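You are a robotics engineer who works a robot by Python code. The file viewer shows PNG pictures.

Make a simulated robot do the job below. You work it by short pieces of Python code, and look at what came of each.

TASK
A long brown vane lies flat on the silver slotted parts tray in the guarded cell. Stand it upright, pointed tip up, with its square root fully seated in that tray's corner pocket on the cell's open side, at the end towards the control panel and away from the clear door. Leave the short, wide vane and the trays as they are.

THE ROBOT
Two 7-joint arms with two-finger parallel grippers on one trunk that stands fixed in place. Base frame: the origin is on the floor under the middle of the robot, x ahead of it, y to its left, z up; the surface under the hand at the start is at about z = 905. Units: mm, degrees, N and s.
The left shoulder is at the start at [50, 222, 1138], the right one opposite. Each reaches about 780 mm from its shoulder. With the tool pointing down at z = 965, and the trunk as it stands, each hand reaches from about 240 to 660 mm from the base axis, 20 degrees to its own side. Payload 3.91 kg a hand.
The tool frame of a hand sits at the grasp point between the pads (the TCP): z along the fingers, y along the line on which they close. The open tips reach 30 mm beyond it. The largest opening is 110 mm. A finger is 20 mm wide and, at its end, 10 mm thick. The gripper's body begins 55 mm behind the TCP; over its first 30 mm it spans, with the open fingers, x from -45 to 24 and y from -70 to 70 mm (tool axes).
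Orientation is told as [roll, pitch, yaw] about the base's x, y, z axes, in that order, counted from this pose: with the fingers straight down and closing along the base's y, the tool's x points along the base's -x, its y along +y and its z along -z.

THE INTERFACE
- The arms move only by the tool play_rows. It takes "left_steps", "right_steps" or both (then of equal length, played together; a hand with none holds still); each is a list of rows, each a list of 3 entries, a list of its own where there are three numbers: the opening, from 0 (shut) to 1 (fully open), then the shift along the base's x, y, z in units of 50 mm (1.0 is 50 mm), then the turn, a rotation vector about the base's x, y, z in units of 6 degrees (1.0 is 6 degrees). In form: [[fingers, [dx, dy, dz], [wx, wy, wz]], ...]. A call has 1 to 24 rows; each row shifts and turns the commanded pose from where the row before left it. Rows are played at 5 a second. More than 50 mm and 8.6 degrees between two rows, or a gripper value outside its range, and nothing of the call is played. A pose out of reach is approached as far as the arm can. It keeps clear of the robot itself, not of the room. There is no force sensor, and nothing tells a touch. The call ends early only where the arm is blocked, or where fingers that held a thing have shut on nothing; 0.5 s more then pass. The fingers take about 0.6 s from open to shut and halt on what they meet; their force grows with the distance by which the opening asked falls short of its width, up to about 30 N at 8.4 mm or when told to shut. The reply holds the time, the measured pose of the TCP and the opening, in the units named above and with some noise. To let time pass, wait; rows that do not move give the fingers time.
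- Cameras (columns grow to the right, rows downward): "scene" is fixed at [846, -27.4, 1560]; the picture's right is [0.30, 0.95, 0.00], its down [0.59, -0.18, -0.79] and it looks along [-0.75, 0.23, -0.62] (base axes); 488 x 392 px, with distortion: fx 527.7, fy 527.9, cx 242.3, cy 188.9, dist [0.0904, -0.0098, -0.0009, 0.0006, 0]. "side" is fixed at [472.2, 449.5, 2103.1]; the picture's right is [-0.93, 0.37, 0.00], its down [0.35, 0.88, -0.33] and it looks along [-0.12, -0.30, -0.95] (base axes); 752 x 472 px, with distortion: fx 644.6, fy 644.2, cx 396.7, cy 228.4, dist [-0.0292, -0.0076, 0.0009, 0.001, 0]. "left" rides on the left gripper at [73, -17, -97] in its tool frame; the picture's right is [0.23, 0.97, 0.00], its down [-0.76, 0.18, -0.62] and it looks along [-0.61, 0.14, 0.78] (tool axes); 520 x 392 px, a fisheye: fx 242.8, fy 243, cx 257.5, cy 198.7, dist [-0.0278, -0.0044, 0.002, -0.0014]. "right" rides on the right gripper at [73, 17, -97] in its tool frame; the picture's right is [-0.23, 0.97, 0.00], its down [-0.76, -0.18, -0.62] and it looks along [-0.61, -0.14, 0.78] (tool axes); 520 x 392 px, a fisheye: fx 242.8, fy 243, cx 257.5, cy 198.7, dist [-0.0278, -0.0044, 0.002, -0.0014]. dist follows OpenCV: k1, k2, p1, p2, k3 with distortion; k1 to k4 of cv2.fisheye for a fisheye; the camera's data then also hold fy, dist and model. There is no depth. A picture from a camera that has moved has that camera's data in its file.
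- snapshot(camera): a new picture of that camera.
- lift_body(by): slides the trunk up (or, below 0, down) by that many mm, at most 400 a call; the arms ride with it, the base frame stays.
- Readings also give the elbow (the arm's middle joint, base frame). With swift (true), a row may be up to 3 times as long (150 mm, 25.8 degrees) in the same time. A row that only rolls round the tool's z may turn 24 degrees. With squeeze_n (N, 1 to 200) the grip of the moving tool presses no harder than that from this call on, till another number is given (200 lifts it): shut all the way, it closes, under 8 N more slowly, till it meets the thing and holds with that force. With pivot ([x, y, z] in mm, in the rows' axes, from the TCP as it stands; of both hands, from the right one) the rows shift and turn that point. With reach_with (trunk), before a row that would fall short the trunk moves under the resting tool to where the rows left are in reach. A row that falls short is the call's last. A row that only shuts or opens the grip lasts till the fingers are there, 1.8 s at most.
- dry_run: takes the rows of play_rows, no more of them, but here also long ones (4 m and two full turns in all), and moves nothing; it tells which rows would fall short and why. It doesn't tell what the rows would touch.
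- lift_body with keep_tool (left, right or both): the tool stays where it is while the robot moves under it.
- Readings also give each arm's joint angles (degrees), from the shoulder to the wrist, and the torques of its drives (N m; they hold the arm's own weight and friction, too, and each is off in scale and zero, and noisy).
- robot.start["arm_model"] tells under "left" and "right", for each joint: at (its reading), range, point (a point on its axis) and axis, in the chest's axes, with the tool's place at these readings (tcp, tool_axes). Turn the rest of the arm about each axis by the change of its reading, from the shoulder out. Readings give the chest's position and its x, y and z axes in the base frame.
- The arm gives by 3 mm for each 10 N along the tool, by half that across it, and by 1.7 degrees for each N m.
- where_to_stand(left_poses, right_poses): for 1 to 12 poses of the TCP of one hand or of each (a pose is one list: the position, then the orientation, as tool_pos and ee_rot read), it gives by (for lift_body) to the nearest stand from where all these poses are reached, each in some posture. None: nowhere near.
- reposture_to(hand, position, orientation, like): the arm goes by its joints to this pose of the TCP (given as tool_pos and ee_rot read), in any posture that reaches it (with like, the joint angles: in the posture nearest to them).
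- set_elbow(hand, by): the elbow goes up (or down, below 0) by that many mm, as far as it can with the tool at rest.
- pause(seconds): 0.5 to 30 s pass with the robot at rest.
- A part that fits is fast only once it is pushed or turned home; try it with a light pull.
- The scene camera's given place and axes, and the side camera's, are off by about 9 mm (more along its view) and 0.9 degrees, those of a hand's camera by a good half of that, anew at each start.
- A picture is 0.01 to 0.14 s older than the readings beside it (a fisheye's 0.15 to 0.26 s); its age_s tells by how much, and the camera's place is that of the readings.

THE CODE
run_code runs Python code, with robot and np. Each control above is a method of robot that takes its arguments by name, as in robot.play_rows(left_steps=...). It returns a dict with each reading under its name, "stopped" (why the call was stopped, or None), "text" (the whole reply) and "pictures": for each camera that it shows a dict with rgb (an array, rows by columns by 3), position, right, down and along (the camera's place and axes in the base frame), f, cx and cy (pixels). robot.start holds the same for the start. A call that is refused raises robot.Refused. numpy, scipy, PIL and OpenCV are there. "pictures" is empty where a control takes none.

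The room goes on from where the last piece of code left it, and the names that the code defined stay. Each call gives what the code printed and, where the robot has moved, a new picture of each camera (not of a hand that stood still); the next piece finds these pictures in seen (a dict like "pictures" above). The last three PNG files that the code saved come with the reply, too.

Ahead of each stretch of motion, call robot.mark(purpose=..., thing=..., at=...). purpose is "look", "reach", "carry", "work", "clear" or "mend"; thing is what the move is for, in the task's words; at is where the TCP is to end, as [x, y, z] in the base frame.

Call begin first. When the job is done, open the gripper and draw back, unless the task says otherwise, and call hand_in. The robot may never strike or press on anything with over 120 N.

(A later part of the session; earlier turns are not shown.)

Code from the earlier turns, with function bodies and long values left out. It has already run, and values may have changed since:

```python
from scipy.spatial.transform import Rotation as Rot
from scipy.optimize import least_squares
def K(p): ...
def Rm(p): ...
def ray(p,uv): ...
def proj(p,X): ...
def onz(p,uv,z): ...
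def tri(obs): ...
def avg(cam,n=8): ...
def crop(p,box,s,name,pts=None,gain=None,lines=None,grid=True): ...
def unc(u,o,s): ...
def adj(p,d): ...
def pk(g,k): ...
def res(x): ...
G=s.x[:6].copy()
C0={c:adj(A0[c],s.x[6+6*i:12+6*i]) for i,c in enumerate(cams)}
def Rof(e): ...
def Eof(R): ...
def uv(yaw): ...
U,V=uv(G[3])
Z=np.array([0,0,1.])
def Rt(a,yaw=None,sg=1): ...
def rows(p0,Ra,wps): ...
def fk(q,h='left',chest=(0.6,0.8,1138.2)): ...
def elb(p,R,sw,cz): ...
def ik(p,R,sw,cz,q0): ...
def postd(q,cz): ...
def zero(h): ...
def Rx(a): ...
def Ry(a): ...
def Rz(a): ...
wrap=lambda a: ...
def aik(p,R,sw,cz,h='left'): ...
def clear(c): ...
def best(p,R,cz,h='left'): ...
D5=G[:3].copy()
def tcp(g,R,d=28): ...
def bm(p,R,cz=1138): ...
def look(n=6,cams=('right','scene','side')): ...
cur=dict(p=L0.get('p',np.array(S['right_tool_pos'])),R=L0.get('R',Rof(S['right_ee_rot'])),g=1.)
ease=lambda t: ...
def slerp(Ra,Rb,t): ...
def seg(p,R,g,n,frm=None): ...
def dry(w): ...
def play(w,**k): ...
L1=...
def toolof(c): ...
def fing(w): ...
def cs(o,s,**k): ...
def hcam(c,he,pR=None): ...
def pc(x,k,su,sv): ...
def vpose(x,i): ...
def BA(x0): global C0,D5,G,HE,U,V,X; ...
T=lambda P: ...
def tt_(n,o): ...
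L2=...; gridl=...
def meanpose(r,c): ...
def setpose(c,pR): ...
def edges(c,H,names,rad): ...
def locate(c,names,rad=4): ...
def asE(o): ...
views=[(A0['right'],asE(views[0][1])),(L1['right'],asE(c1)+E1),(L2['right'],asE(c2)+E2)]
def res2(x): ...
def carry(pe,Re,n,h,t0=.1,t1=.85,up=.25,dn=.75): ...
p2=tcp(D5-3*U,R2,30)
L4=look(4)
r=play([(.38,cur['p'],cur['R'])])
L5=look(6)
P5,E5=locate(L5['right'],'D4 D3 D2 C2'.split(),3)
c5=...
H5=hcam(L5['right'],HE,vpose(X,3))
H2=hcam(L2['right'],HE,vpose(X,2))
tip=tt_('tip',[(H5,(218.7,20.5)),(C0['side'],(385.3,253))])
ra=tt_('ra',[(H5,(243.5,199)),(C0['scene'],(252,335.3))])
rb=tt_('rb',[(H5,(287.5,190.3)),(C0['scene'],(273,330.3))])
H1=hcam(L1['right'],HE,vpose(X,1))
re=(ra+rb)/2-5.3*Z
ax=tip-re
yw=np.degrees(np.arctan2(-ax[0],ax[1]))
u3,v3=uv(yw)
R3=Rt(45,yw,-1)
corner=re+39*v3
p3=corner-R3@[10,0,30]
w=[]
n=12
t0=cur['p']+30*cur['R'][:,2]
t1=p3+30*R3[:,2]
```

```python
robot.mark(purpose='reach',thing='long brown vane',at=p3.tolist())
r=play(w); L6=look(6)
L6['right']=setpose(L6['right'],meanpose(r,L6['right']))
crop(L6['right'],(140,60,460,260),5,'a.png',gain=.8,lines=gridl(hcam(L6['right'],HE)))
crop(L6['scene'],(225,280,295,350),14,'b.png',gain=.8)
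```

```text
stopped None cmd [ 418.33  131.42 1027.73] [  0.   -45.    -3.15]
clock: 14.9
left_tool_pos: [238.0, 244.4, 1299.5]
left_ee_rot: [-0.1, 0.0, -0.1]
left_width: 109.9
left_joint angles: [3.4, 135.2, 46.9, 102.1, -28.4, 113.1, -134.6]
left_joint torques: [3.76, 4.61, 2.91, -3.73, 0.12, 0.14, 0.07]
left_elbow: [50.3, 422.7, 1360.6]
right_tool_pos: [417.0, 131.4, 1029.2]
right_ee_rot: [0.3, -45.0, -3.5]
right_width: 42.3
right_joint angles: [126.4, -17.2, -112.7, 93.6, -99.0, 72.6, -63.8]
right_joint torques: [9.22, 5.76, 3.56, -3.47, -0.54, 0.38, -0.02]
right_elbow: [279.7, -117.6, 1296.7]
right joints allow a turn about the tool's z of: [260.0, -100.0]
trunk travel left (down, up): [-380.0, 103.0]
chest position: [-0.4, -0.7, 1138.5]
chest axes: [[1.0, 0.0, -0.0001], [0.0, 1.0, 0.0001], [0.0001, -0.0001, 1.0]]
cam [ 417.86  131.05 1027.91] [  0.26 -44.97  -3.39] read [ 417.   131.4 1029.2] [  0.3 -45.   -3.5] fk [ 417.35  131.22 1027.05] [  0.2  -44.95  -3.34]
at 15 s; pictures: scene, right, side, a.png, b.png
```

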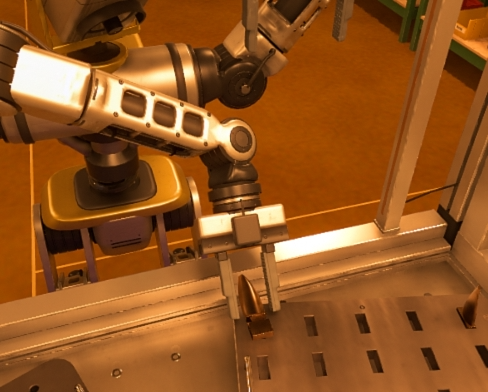

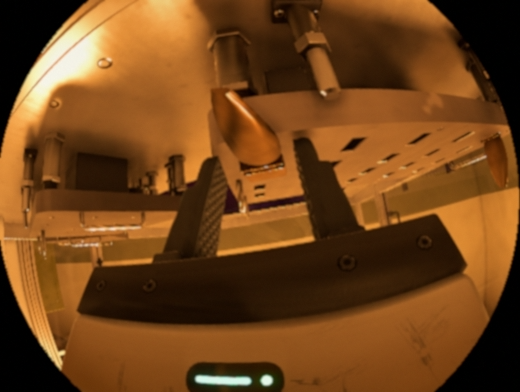

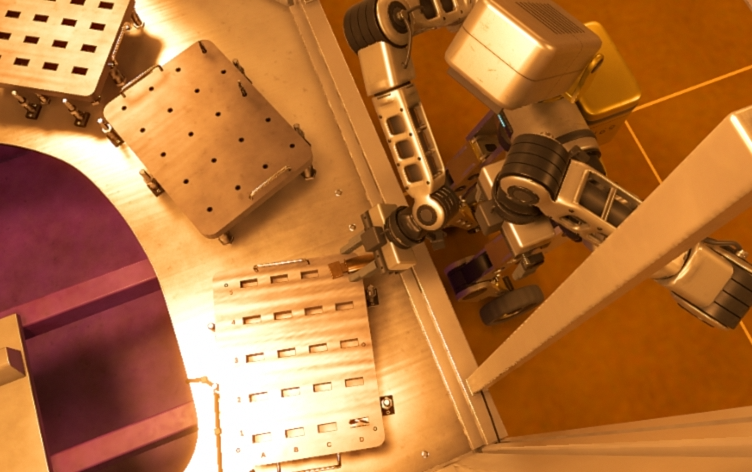

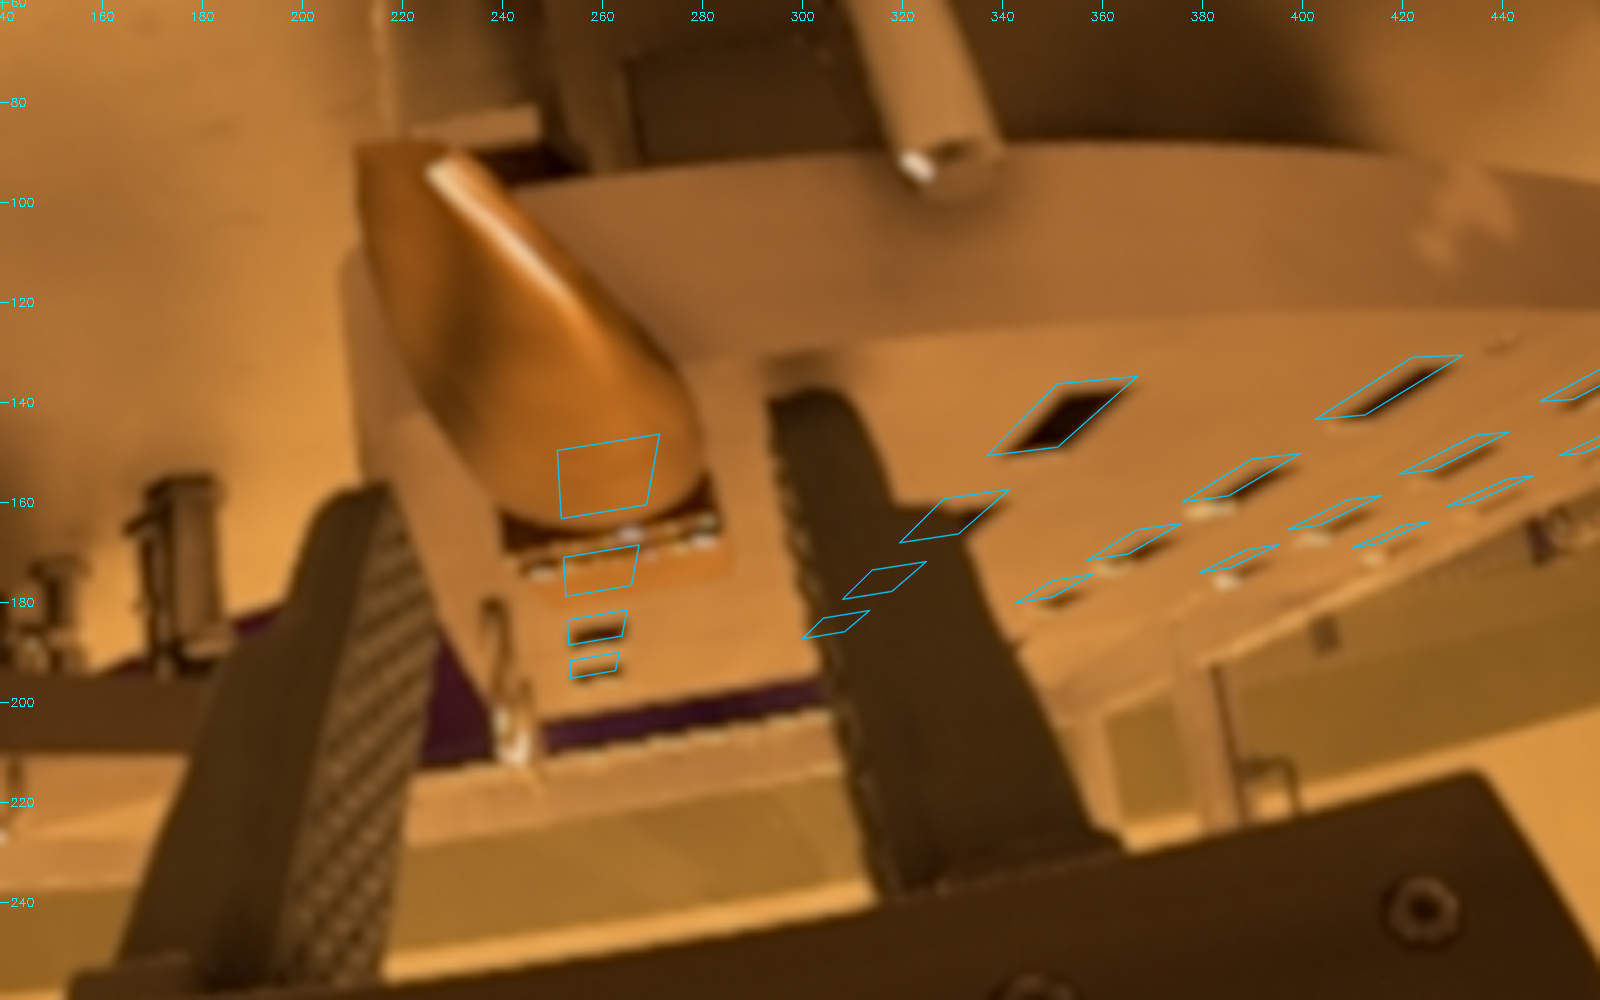

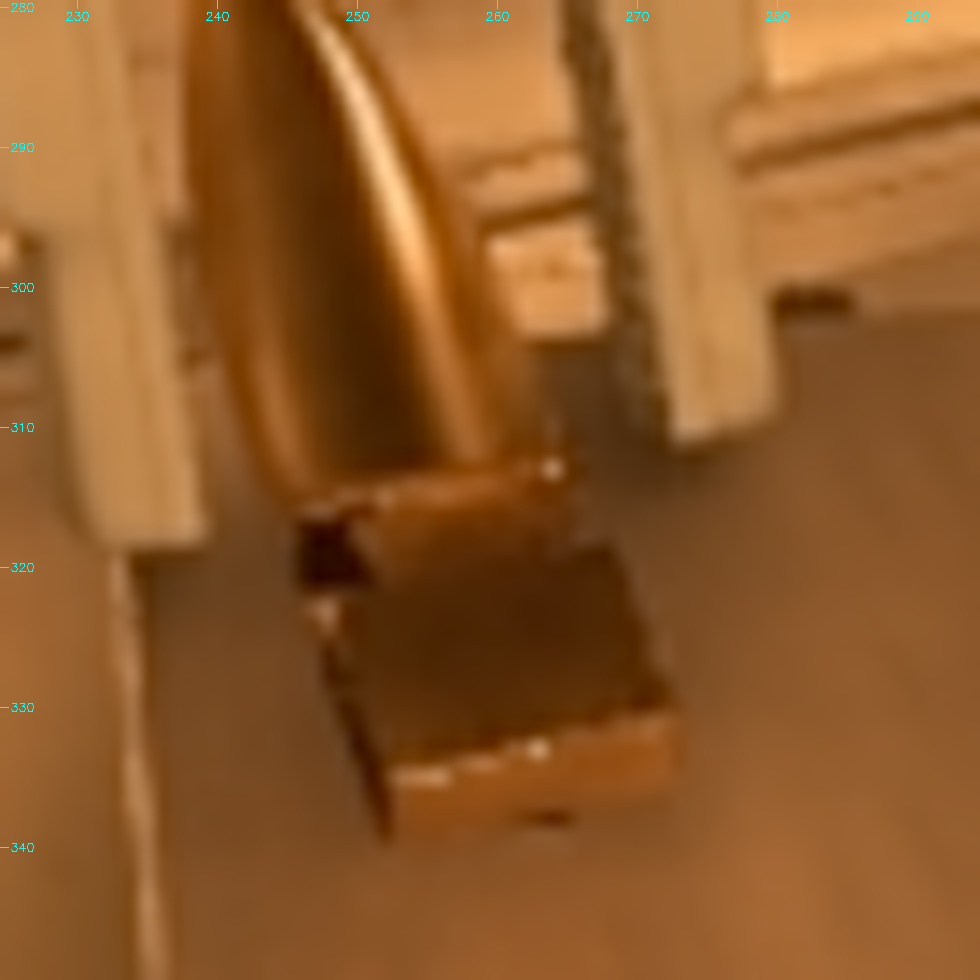

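```python
c6=[(k,0,0,unc(u,(140,60),5)) for k,u in dict(D4=(1068,419),D3=(1393,391),C3=(1244,484),C2=(1457,459),B3=(1140,548),B5=(598,632),A5=(597,670),A3=(1062,596),B2=(1340,520)).items()]
views.append((L6['right'],asE(c6))); BA(X)
p,R=vpose(X,4); print('corners',T(p+np.array([[10,0,30],[-10,0,30]])@R.T))
r=play([(0.,cur['p'],cur['R'])]); L7=look(8)
L7['right']=setpose(L7['right'],meanpose(r,L7['right']))
crop(L6['right'],(200,75,310,200),9,'a.png',gain=.8)
crop(L7['right'],(200,75,310,200),9,'b.png',gain=.8)
crop(L7['scene'],(225,265,295,350),14,'c.png',gain=.8)
```

```text
grid [455.52 129.57 998.96 -13.06  54.16  66.05] [0.26 0.25 0.46 0.11 0.14 0.16] 
cams [[ 0.36  0.7   5.3   0.06 -0.1   0.02]
 [-7.35  5.36 -9.2   0.63 -0.58 -0.37]
 [-1.19  1.47 -7.35  0.28 -0.03  0.33]
 [-4.03 -1.62  1.9  -0.22  0.08  0.27]] [0.32 0.27 0.47 0.07 0.08 0.11] 
pocket,gap,fw [30.64 12.57  1.16  9.38] 
poses [[ 0.08  0.13  0.09  0.07 -0.05 -0.01]
 [-0.51 -0.16  0.34 -0.01 -0.05  0.25]
 [ 0.16  0.26  0.41 -0.06  0.04 -0.13]
 [ 0.12  0.13 -0.36 -0.02 -0.02 -0.1 ]
 [ 0.21 -0.48 -0.39 -0.08  0.15 -0.05]] rms 0.9143125840721169 [ 0.79 -0.2   0.82 -0.66  0.85 -1.44 -0.3   0.55  0.66  1.07  0.21 -1.35  0.31  0.06  0.58 -1.24 -1.02 -1.98 -1.51 -2.22 -0.06 -0.16 -0.21  0.49
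 -0.06  0.04]
corners [[-23.34  -4.98   0.37]
 [ -9.36  -2.6   14.47]]
stopped None cmd [ 418.33  131.42 1027.73] [  0.   -45.    -3.15]
clock: 15.4
left_tool_pos: [237.8, 244.5, 1299.7]
left_ee_rot: [-0.1, 0.0, -0.1]
left_width: 109.9
left_joint angles: [3.4, 135.3, 46.9, 102.1, -28.4, 113.1, -134.6]
left_joint torques: [3.41, 4.84, 2.87, -3.54, 0.08, 0.04, 0.1]
left_elbow: [50.3, 422.7, 1360.6]
right_tool_pos: [417.4, 131.8, 1029.5]
right_ee_rot: [0.1, -45.1, -3.5]
right_width: 25.7
right_joint angles: [126.5, -17.3, -112.7, 93.3, -98.9, 72.7, -63.9]
right_joint torques: [8.92, 4.73, 3.54, -3.93, -0.49, 0.34, -0.04]
right_elbow: [277.9, -116.4, 1298.0]
right joints allow a turn about the tool's z of: [260.0, -100.0]
trunk travel left (down, up): [-380.0, 103.0]
chest position: [-0.5, -0.5, 1138.5]
chest axes: [[1.0, 0.0, 0.0], [0.0, 1.0, -0.0001], [0.0, 0.0001, 1.0]]
cam [ 419.44  131.2  1028.69] [  0.1  -45.04  -3.38] read [ 417.4  131.8 1029.5] [  0.1 -45.1  -3.5] fk [ 418.32  131.6  1028.32] [  0.21 -45.12  -3.51]
at 15 s; pictures: scene, right, side, a.png, b.png, c.png
```

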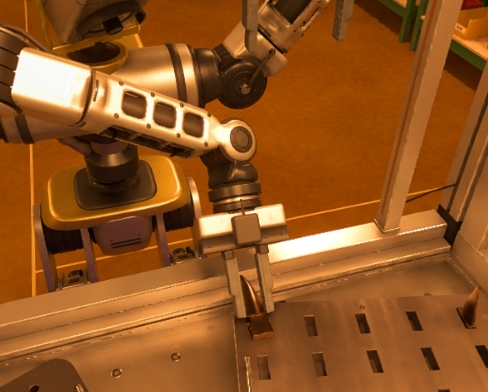

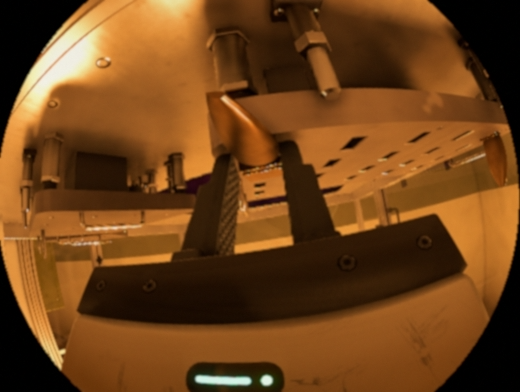

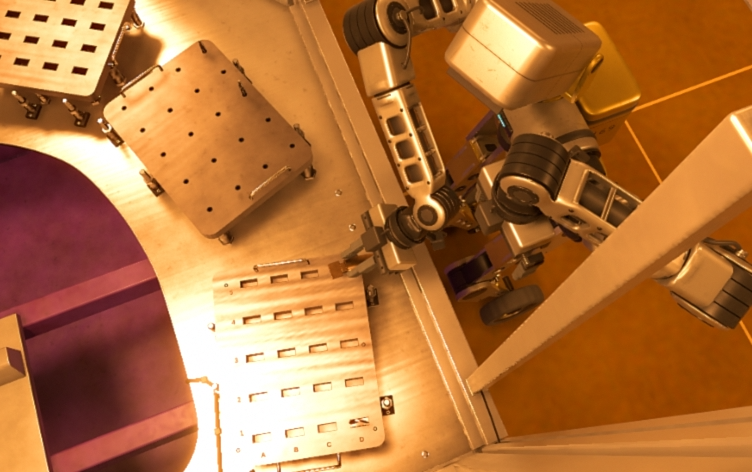

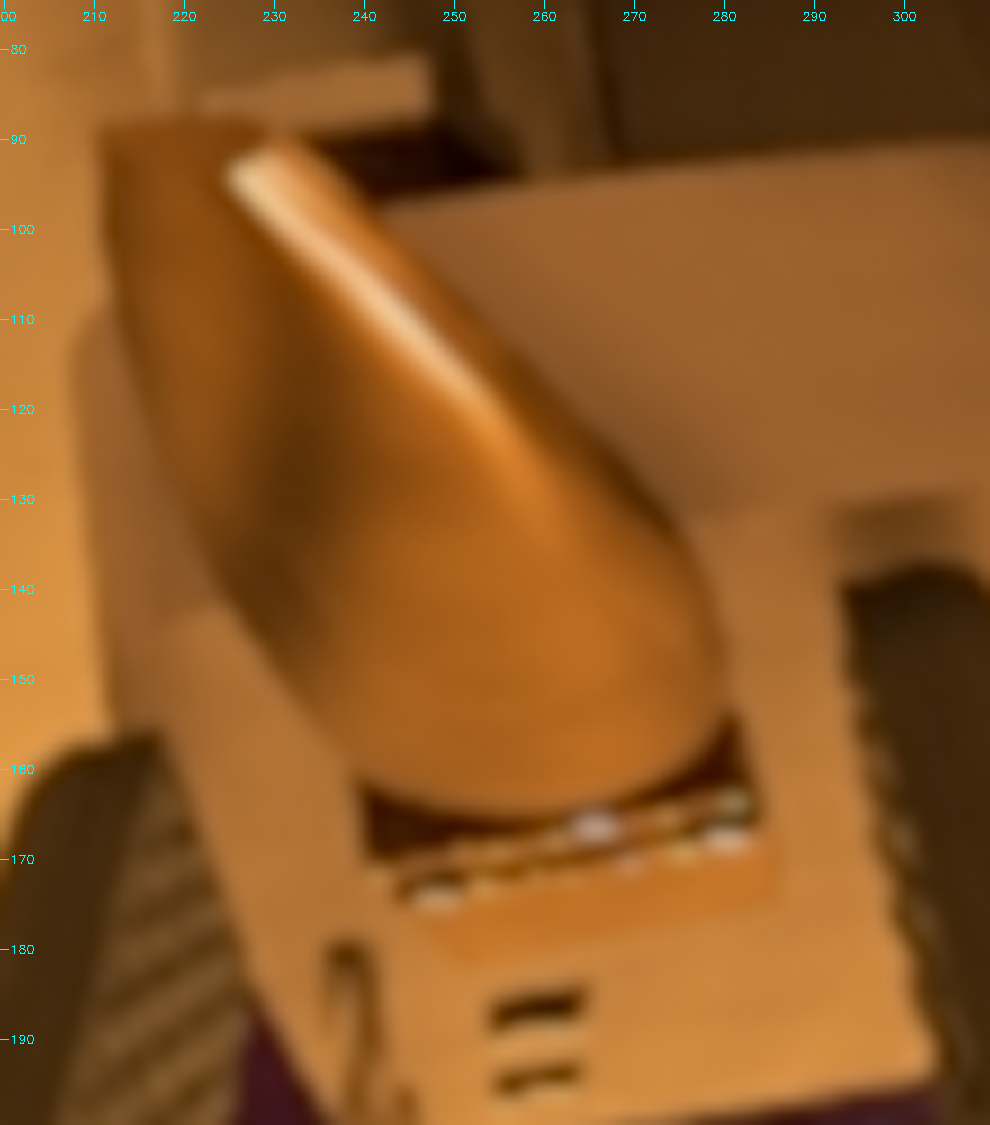

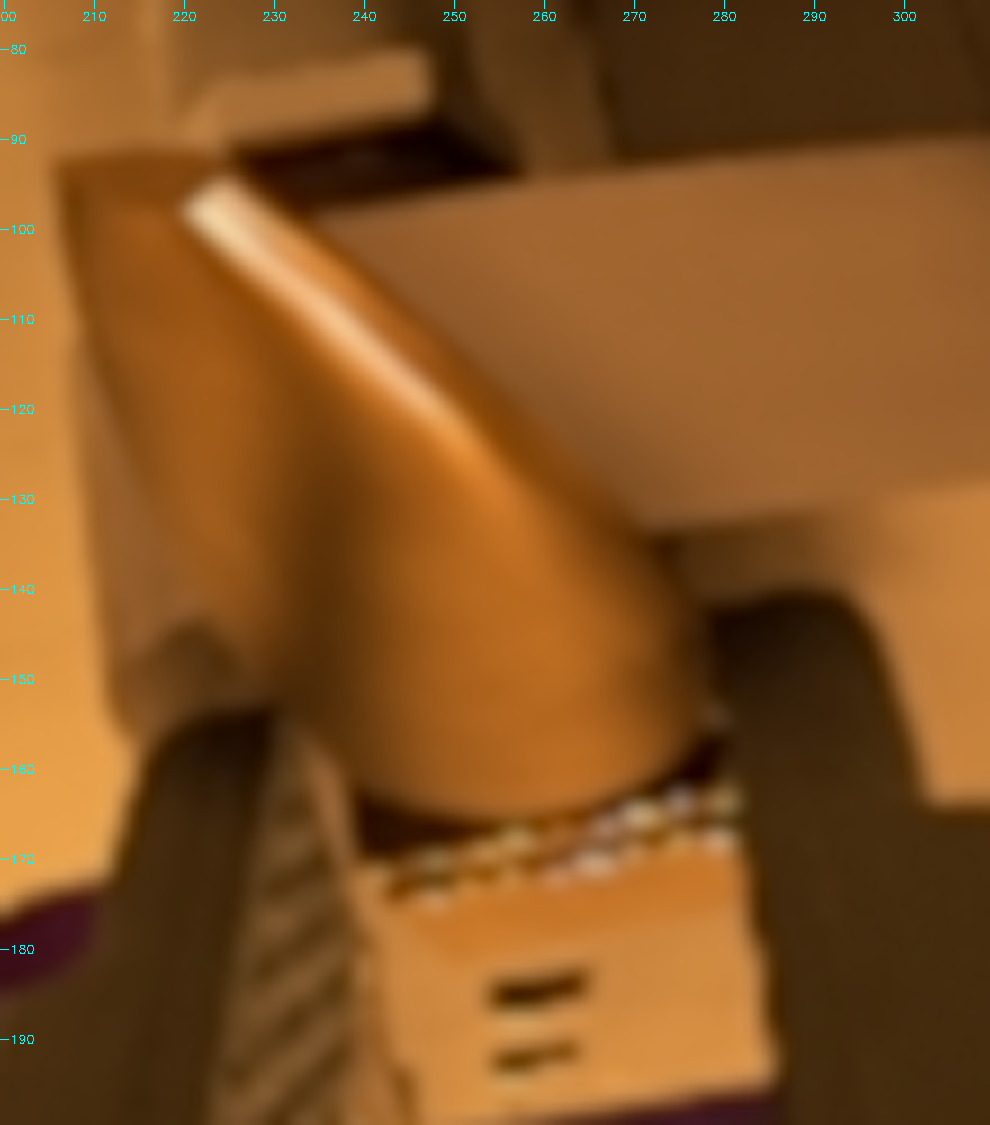

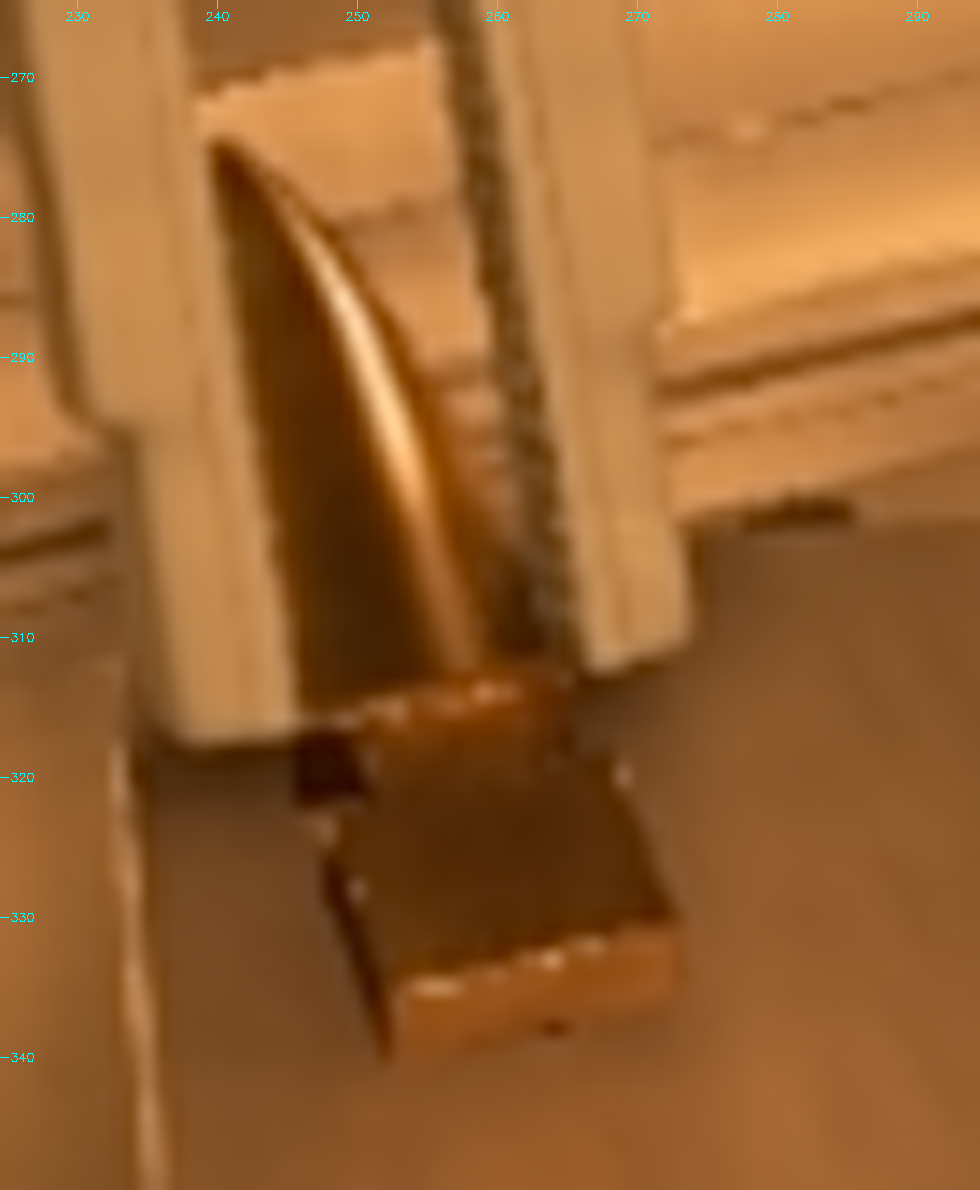

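```python
H5=hcam(L5['right'],HE,vpose(X,3));H6=hcam(L6['right'],HE,vpose(X,4));H2=hcam(L2['right'],HE,vpose(X,2));H1=hcam(L1['right'],HE,vpose(X,1))
SC,SI=C0['scene'],C0['side']
def vm(m):
    Ln,wd,th,sr,sp=m[:5]; d={'tip':[m[5],Ln,m[6]]}
    for nm,s in(('e',0),('r',sr),('p',sp)):
        for a,sa in(('-',-1),('+',1)):
            for b,sb in(('t',1),('b',-1)): d[nm+a+b]=[sa*wd/2,s,sb*th/2]
    return d
o0=[(SC,'tip',(355.5,306.5)),(SI,'tip',(362.3,337.5)),(H1,'tip',(239,36.5)),(H2,'tip',(218.3,20)),(SC,'e-t',(273.6,298.8)),(H1,'e-t',(252.8,170.5)),(H2,'e-t',(241.6,200.2)),(SC,'e+t',(276,314.8)),(H1,'e+t',(285.2,164)),(H2,'e+t',(284.2,192)),(SC,'e+b',(276,319.3)),(SC,'r+b',(291.5,318.7)),(SC,'r-t',(289.3,297.8)),(H1,'r-t',(245.7,146)),(H2,'r-t',(233.6,170.8)),(H2,'r+t',(279.4,160.6)),(SC,'r+t',(291.7,314.2)),(SC,'p-t',(297.3,297.4)),(SC,'p+b',(300,318.8)),(H2,'p-t',(228,152)),(H2,'p+t',(274,142.5))]
o1=[(H5,'tip',(218.7,20.5)),(SI,'tip',(385.3,253)),(H6,'tip',(220.7,90.7)),(H5,'e-t',(243.5,199)),(SC,'e-t',(252,335.3)),(H6,'e-t',(249,182)),(H5,'e+t',(287.5,190.3)),(SC,'e+t',(273,330.3)),(H6,'e+t',(286.2,175)),(SC,'e-b',(252.4,340)),(SC,'e+b',(273,335.3)),(H5,'r-t',(235,168.5)),(H6,'p-t',(240.3,170.8)),(H6,'p+t',(283.5,162.5)),(H5,'p-t',(230.3,150.3)),(H5,'p+t',(276,140.5))]
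c7=np.array([0,.1,.6]); p6,R6=vpose(X,4); P7=(p6+c7,Rof([.14,-44.98,-3.47])); H7=hcam(L7['right'],HE,P7)
o2=[(H7,'tip',(215.5,94.3)),(SC,'tip',(239.3,274.7)),(H7,'p-t',(239.7,171.2)),(H7,'e-t',(249,181.7)),(H7,'p+t',(283,162.3)),(SC,'e-t',(252.2,335.4)),(SC,'e+t',(273,330.4)),(SC,'e-b',(252.5,340)),(SC,'e+b',(273,335.4))]
def vp(x): return x[:3],Rot.from_euler('ZXY',x[3:6],degrees=True).as_matrix()
def rv(x,m,o):
    p,R=vp(x); d=vm(m); return np.concatenate([proj(c,p+R@d[k])[0]-u for c,k,u in o])/.5
f=lambda x:np.r_[rv(x[:6],x[18:],o0),rv(x[6:12],x[18:],o1),rv(x[12:18],x[18:],o2),x[23:25]/.7,(x[12:15]-x[6:9])/.7]
sv=least_squares(f,np.r_[438,157,1004,-13,0,0,471,128,1005,87,0,0,471,128,1005,87,0,0,105,26.2,10.5,20.5,31,0,0])
print(sv.x[:18].reshape(3,6),sv.x[18:],np.sqrt(np.mean(sv.fun**2)),np.sqrt(np.diag(np.linalg.inv(sv.jac.T@sv.jac)))); VM=sv.x[18:]
pv,Rv=vp(sv.x[12:18]); hp=P7[1].T@(pv-P7[0]); hR=P7[1].T@Rv; print(hp,hR)
def place(h,du=0,dv=0):
    Rw=np.c_[U,Z,-V]; R=Rw@hR.T; return D5+h*Z+du*U+dv*V-R@hp,R
p4,R4=place(14); print(p4,Eof(R4),Rot.from_matrix(R4@cur['R'].T).magnitude()*57.3)
n=24;w=[]
root0=cur['p']+cur['R']@hp; gl=np.array([6,0,26.]); ga=cur['p']+cur['R']@gl; gb=p4+R4@gl
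for i in range(1,n+1):
    t=i/n; tr=np.clip((t-.08)/.92,0,1); e=.6*ease(tr)+.4*tr; R=slerp(cur['R'],R4,e)
    g=ga+(gb-ga)*e; g[2]=ga[2]+(gb[2]-ga[2])*(.5*ease(t/.5)+.5*np.sin(np.pi/2*min(t/.5,1))); w.append((0.,g-R@gl,R))
VP=np.array(list(vm(VM).values()))
print([round(float(T(p+(hp+VP@hR.T)@R.T)[:,2].min())) for g,p,R in w],max(np.linalg.norm(x[2])*6 for x in rows(cur['p'],cur['R'],w)),dry(w))
```

```text
[[ 437.43  158.04 1005.27  -13.9    -0.75    1.3 ]
 [ 471.68  128.78 1006.95   86.84   -3.     -0.92]
 [ 471.63  128.58 1007.31   87.58   -2.38   -0.46]] [104.88  26.31   8.92  19.82  30.94  -0.91  -0.34] 0.8743683690388423 [0.18 0.16 0.4  0.25 0.59 1.19 0.16 0.13 0.27 0.21 0.34 0.63 0.3  0.2  0.32 0.24 0.4  0.77 0.23 0.13 0.44 0.2  0.2  0.32 0.51]
[-23.43   0.88  53.03] [[ 0.01  0.74 -0.68]
 [ 1.   -0.02 -0.01]
 [-0.02 -0.68 -0.74]]
[ 450.45  106.96 1066.11] [  -1.41   47.39 -103.69] 127.46890907432686
[6, 10, 14, 18, 21, 24, 26, 28, 28, 28, 26, 23, 20, 18, 16, 14, 13, 12, 12, 12, 13, 13, 14, 14] 7.733391601754383 every row is in reach
at 15 s; pictures: scene, side
```

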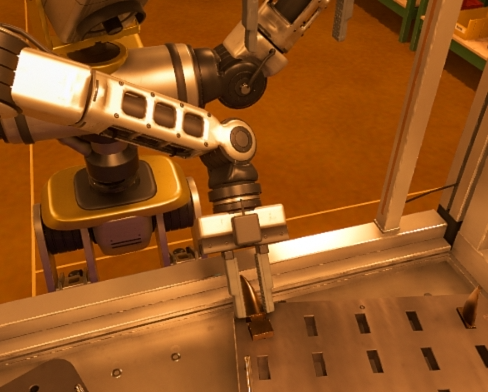

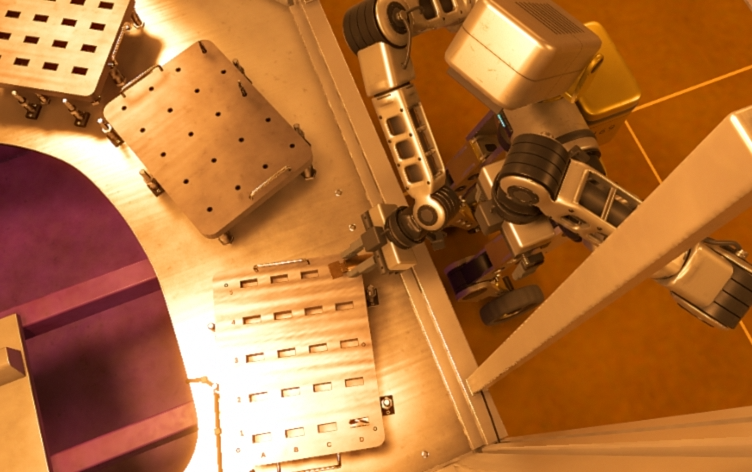

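```python
robot.mark(purpose='carry',thing='long brown vane',at=p4.tolist())
r=play(w); L8=look(8)
L8['right']=setpose(L8['right'],meanpose(r,L8['right']))
P8,E8=locate(L8['right'],'D4 D3 C4 C3 B4 B3 A4 B5 A5'.split(),3)
H8=hcam(L8['right'],HE,P8)
def vlines(c,P):
    d={k:P[0]+P[1]@(hp+hR@v) for k,v in vm(VM).items()}
    return [proj(c,[d[k] for k in L.split()]) for L in('e-t e+t e+b e-b e-t','p-t p+t p+b p-b p-t','e+t p+t','e+b p+b')],proj(c,d['tip'])
l,t=vlines(H8,P8); crop(L8['right'],(200,75,310,200),9,'a.png',gain=.8,lines=l+gridl(H8),pts=t)
l,t=vlines(SC,P8); crop(L8['scene'],(225,255,295,350),13,'b.png',gain=.8,lines=l+gridl(SC),pts=t)
crop(L8['scene'],(225,255,295,350),13,'c.png',gain=.8)
print(T(P8[0]+P8[1]@hp),np.c_[U,V,Z].T@P8[1]@hR*57.3)
```

```text
stopped None cmd [ 450.45  106.96 1066.11] [  -1.41   47.39 -103.69]
clock: 20.6
left_tool_pos: [237.9, 244.3, 1299.7]
left_ee_rot: [-0.1, 0.0, -0.1]
left_width: 109.9
left_joint angles: [3.4, 135.2, 46.9, 102.2, -28.4, 113.1, -134.6]
left_joint torques: [3.56, 4.48, 2.87, -3.52, 0.07, 0.04, 0.11]
left_elbow: [50.3, 422.7, 1360.6]
right_tool_pos: [448.7, 107.4, 1066.3]
right_ee_rot: [-1.5, 47.6, -103.7]
right_width: 25.7
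right_joint angles: [104.7, 19.7, -97.3, 96.2, -72.9, 38.9, -3.6]
right_joint torques: [12.67, 1.04, 6.6, -1.66, 0.04, -0.86, -0.01]
right_elbow: [326.0, -305.7, 1209.6]
right joints allow a turn about the tool's z of: [260.0, -170.0]
trunk travel left (down, up): [-380.0, 103.0]
chest position: [-0.3, 0.5, 1137.1]
chest axes: [[1.0, 0.0, 0.0], [0.0, 1.0, 0.0001], [0.0, -0.0001, 1.0]]
cam [ 448.86  106.07 1066.39] [  -1.49   47.55 -103.75] read [ 448.7  107.4 1066.3] [  -1.5   47.6 -103.7] fk [ 449.2   106.48 1065.96] [  -1.35   47.53 -103.61]
locate 139 [ 1.11 -0.52  0.03 -0.08 -0.37  0.34] rms px 0.4823330525712298
[-0.03 -0.73 14.22] [[ 57.3   -0.36   0.37]
 [  0.37  -0.18 -57.3 ]
 [  0.36  57.3   -0.18]]
at 21 s; pictures: scene, right, side, a.png, b.png, c.png
```

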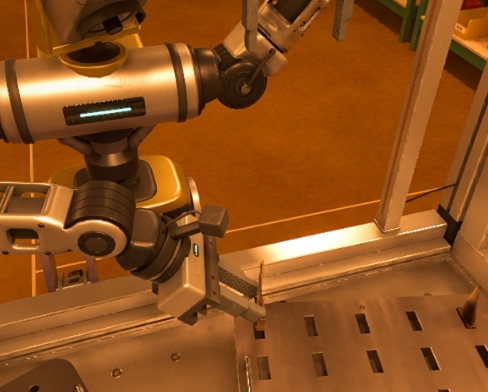

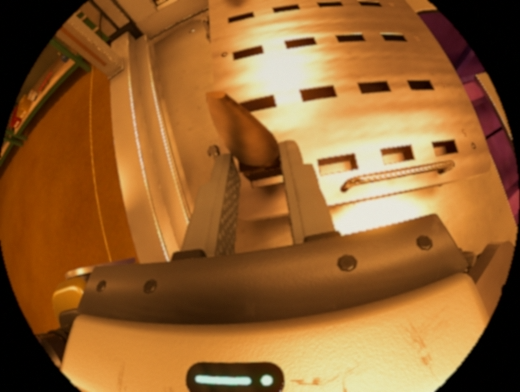

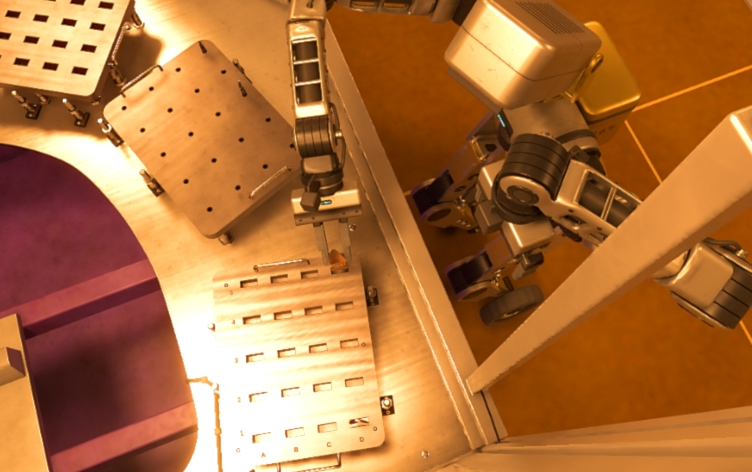

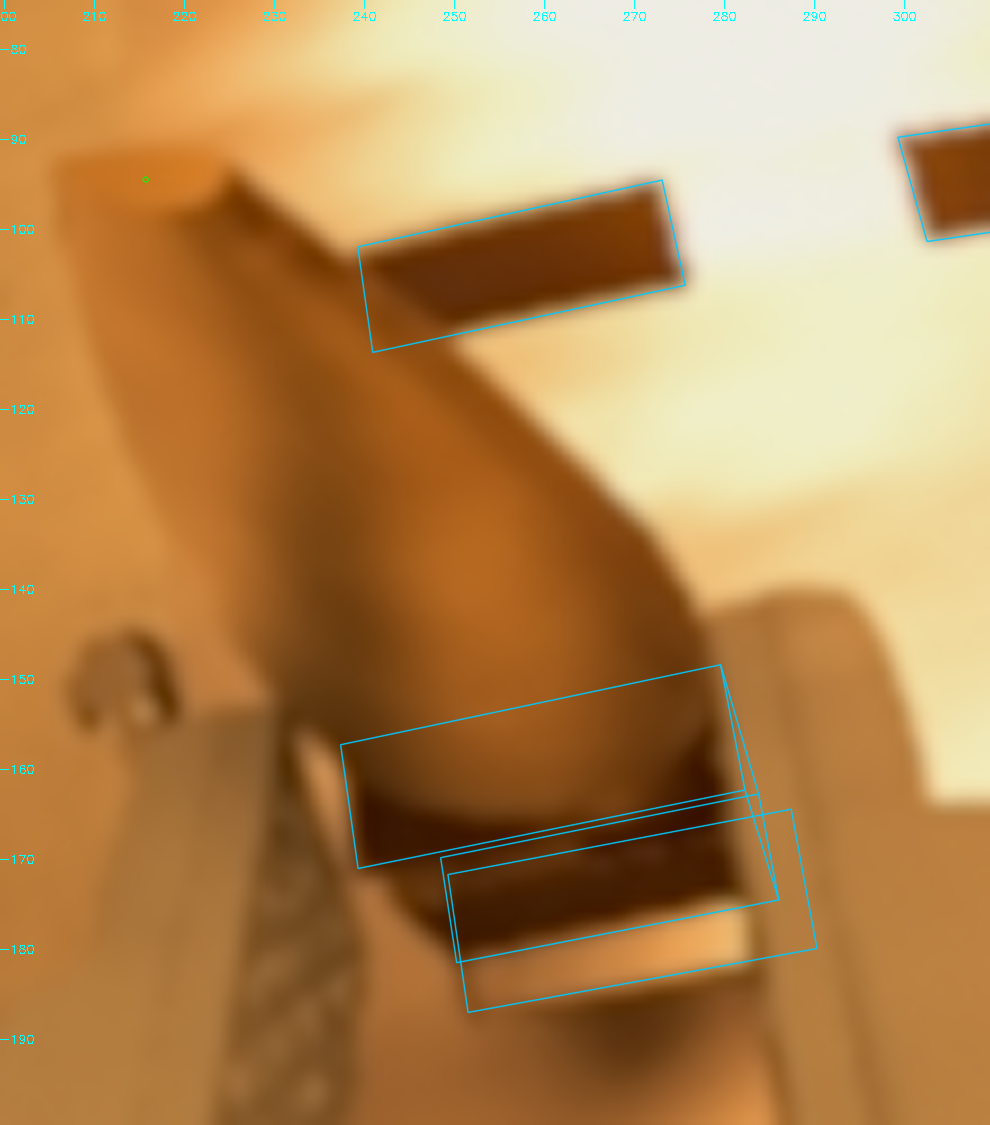

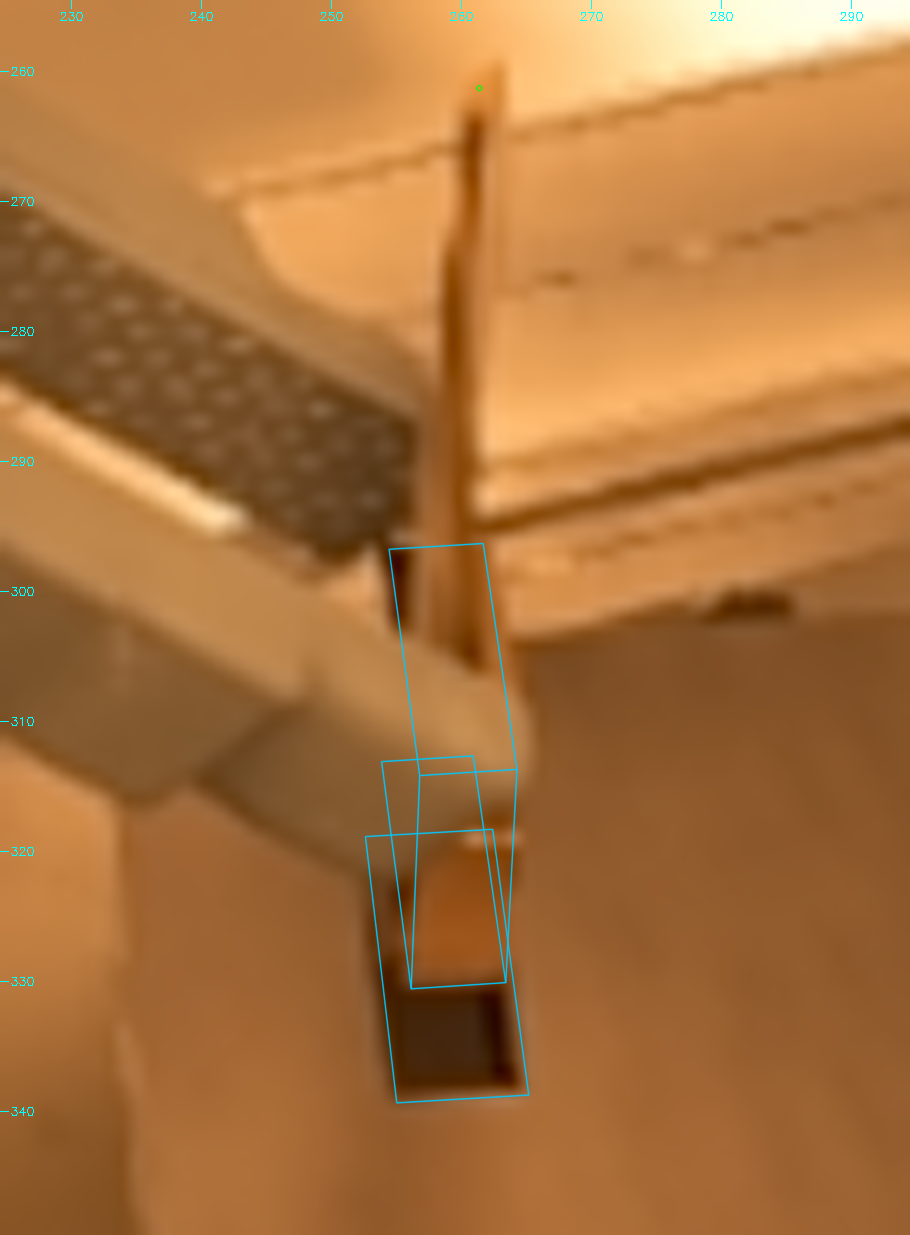

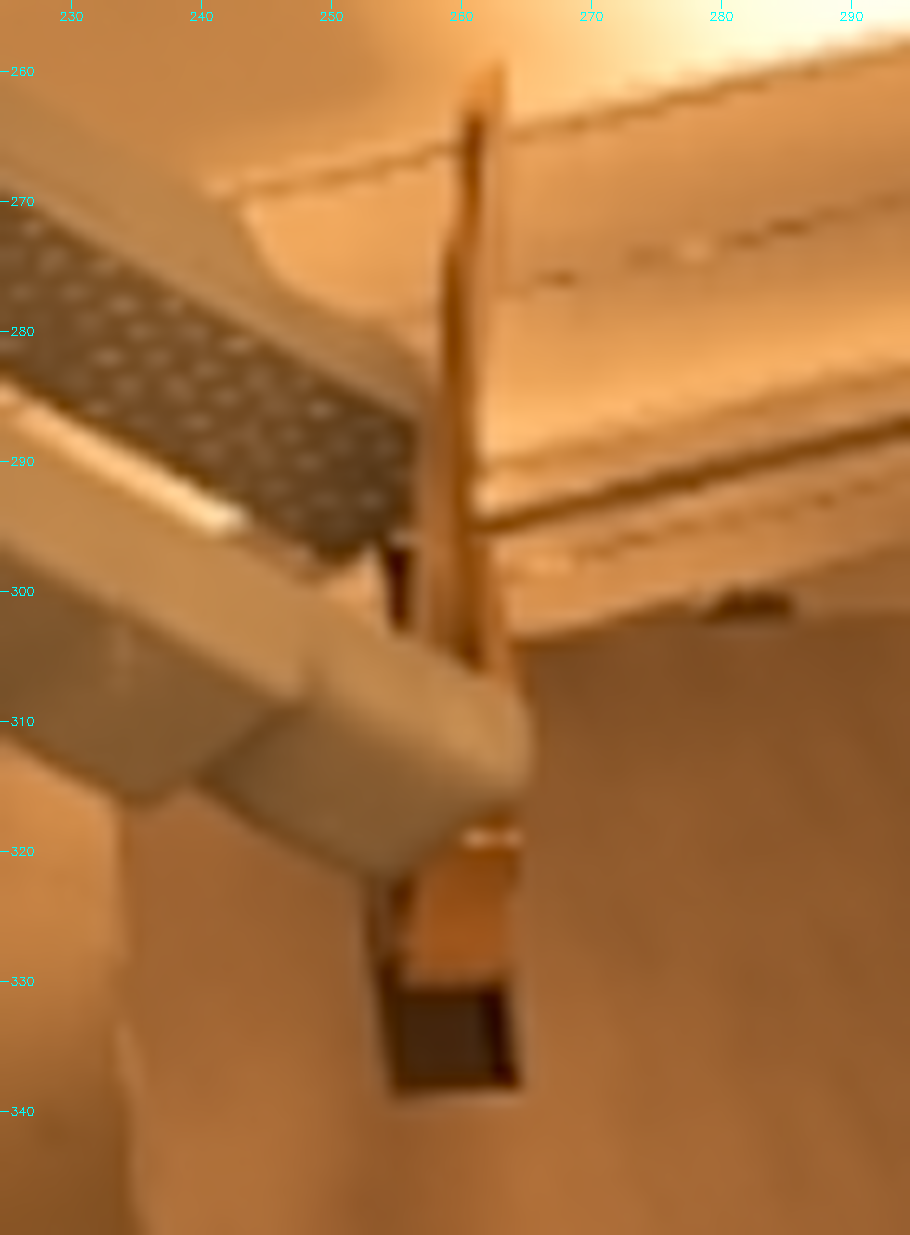

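```python
pseat=cur['p']+.1*V-(14.2+20.3)*Z
robot.mark(purpose='carry',thing='long brown vane',at=pseat.tolist())
r=play(seg(cur['p']+.1*V-18.2*Z,cur['R'],0.,5)); L9=look(6,('right','scene'))
def check(L,r):
    L['right']=setpose(L['right'],meanpose(r,L['right']))
    P,E=locate(L['right'],'D3 C4 C3 B4 B3 A4 D2 C2'.split(),3); H=hcam(L['right'],HE,P)
    l,t=vlines(H,P); crop(L['right'],(200,75,310,215),8,'a.png',gain=.7,lines=l+gridl(H),pts=t)
    crop(L['right'],(200,75,310,215),8,'c.png',gain=.6)
    l,t=vlines(SC,P); crop(L['scene'],(225,255,295,350),12,'b.png',gain=.8,pts=t)
    print(T(P[0]+P[1]@hp),np.c_[U,V,Z].T@P[1]@hR*57.3); return P
P9=check(L9,r)
```

```text
stopped None cmd [ 450.47  107.06 1047.91] [  -1.41   47.39 -103.69]
clock: 21.9
left_tool_pos: [237.9, 244.4, 1299.7]
left_ee_rot: [-0.1, 0.0, -0.1]
left_width: 109.9
left_joint angles: [3.4, 135.2, 46.9, 102.2, -28.4, 113.1, -134.6]
left_joint torques: [3.52, 4.4, 2.81, -3.52, 0.09, 0.04, 0.11]
left_elbow: [50.3, 422.7, 1360.6]
right_tool_pos: [448.6, 106.0, 1047.3]
right_ee_rot: [-1.4, 47.3, -103.5]
right_width: 25.7
right_joint angles: [103.1, 19.6, -98.8, 96.6, -74.9, 37.0, -3.4]
right_joint torques: [12.52, 0.35, 6.91, -1.47, 0.04, -0.98, 0.04]
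right_elbow: [328.0, -304.9, 1199.2]
right joints allow a turn about the tool's z of: [270.0, -170.0]
trunk travel left (down, up): [-380.0, 103.0]
chest position: [-0.2, 0.6, 1137.1]
chest axes: [[1.0, 0.0, -0.0001], [0.0, 1.0, 0.0], [0.0001, 0.0, 1.0]]
cam [ 450.33  107.01 1047.71] [  -1.32   47.46 -103.59] read [ 448.6  106.  1047.3] [  -1.4   47.3 -103.5] fk [ 450.    106.43 1047.  ] [  -1.14   47.45 -103.4 ]
locate 107 [ 0.12 -0.71  0.48  0.06 -0.43 -0.02] rms px 0.5387706863531061
[ 0.02 -1.15 -4.21] [[ 57.3   -0.49   0.09]
 [  0.09  -0.17 -57.3 ]
 [  0.49  57.3   -0.17]]
at 22 s; pictures: scene, right, side, a.png, c.png, b.png
```

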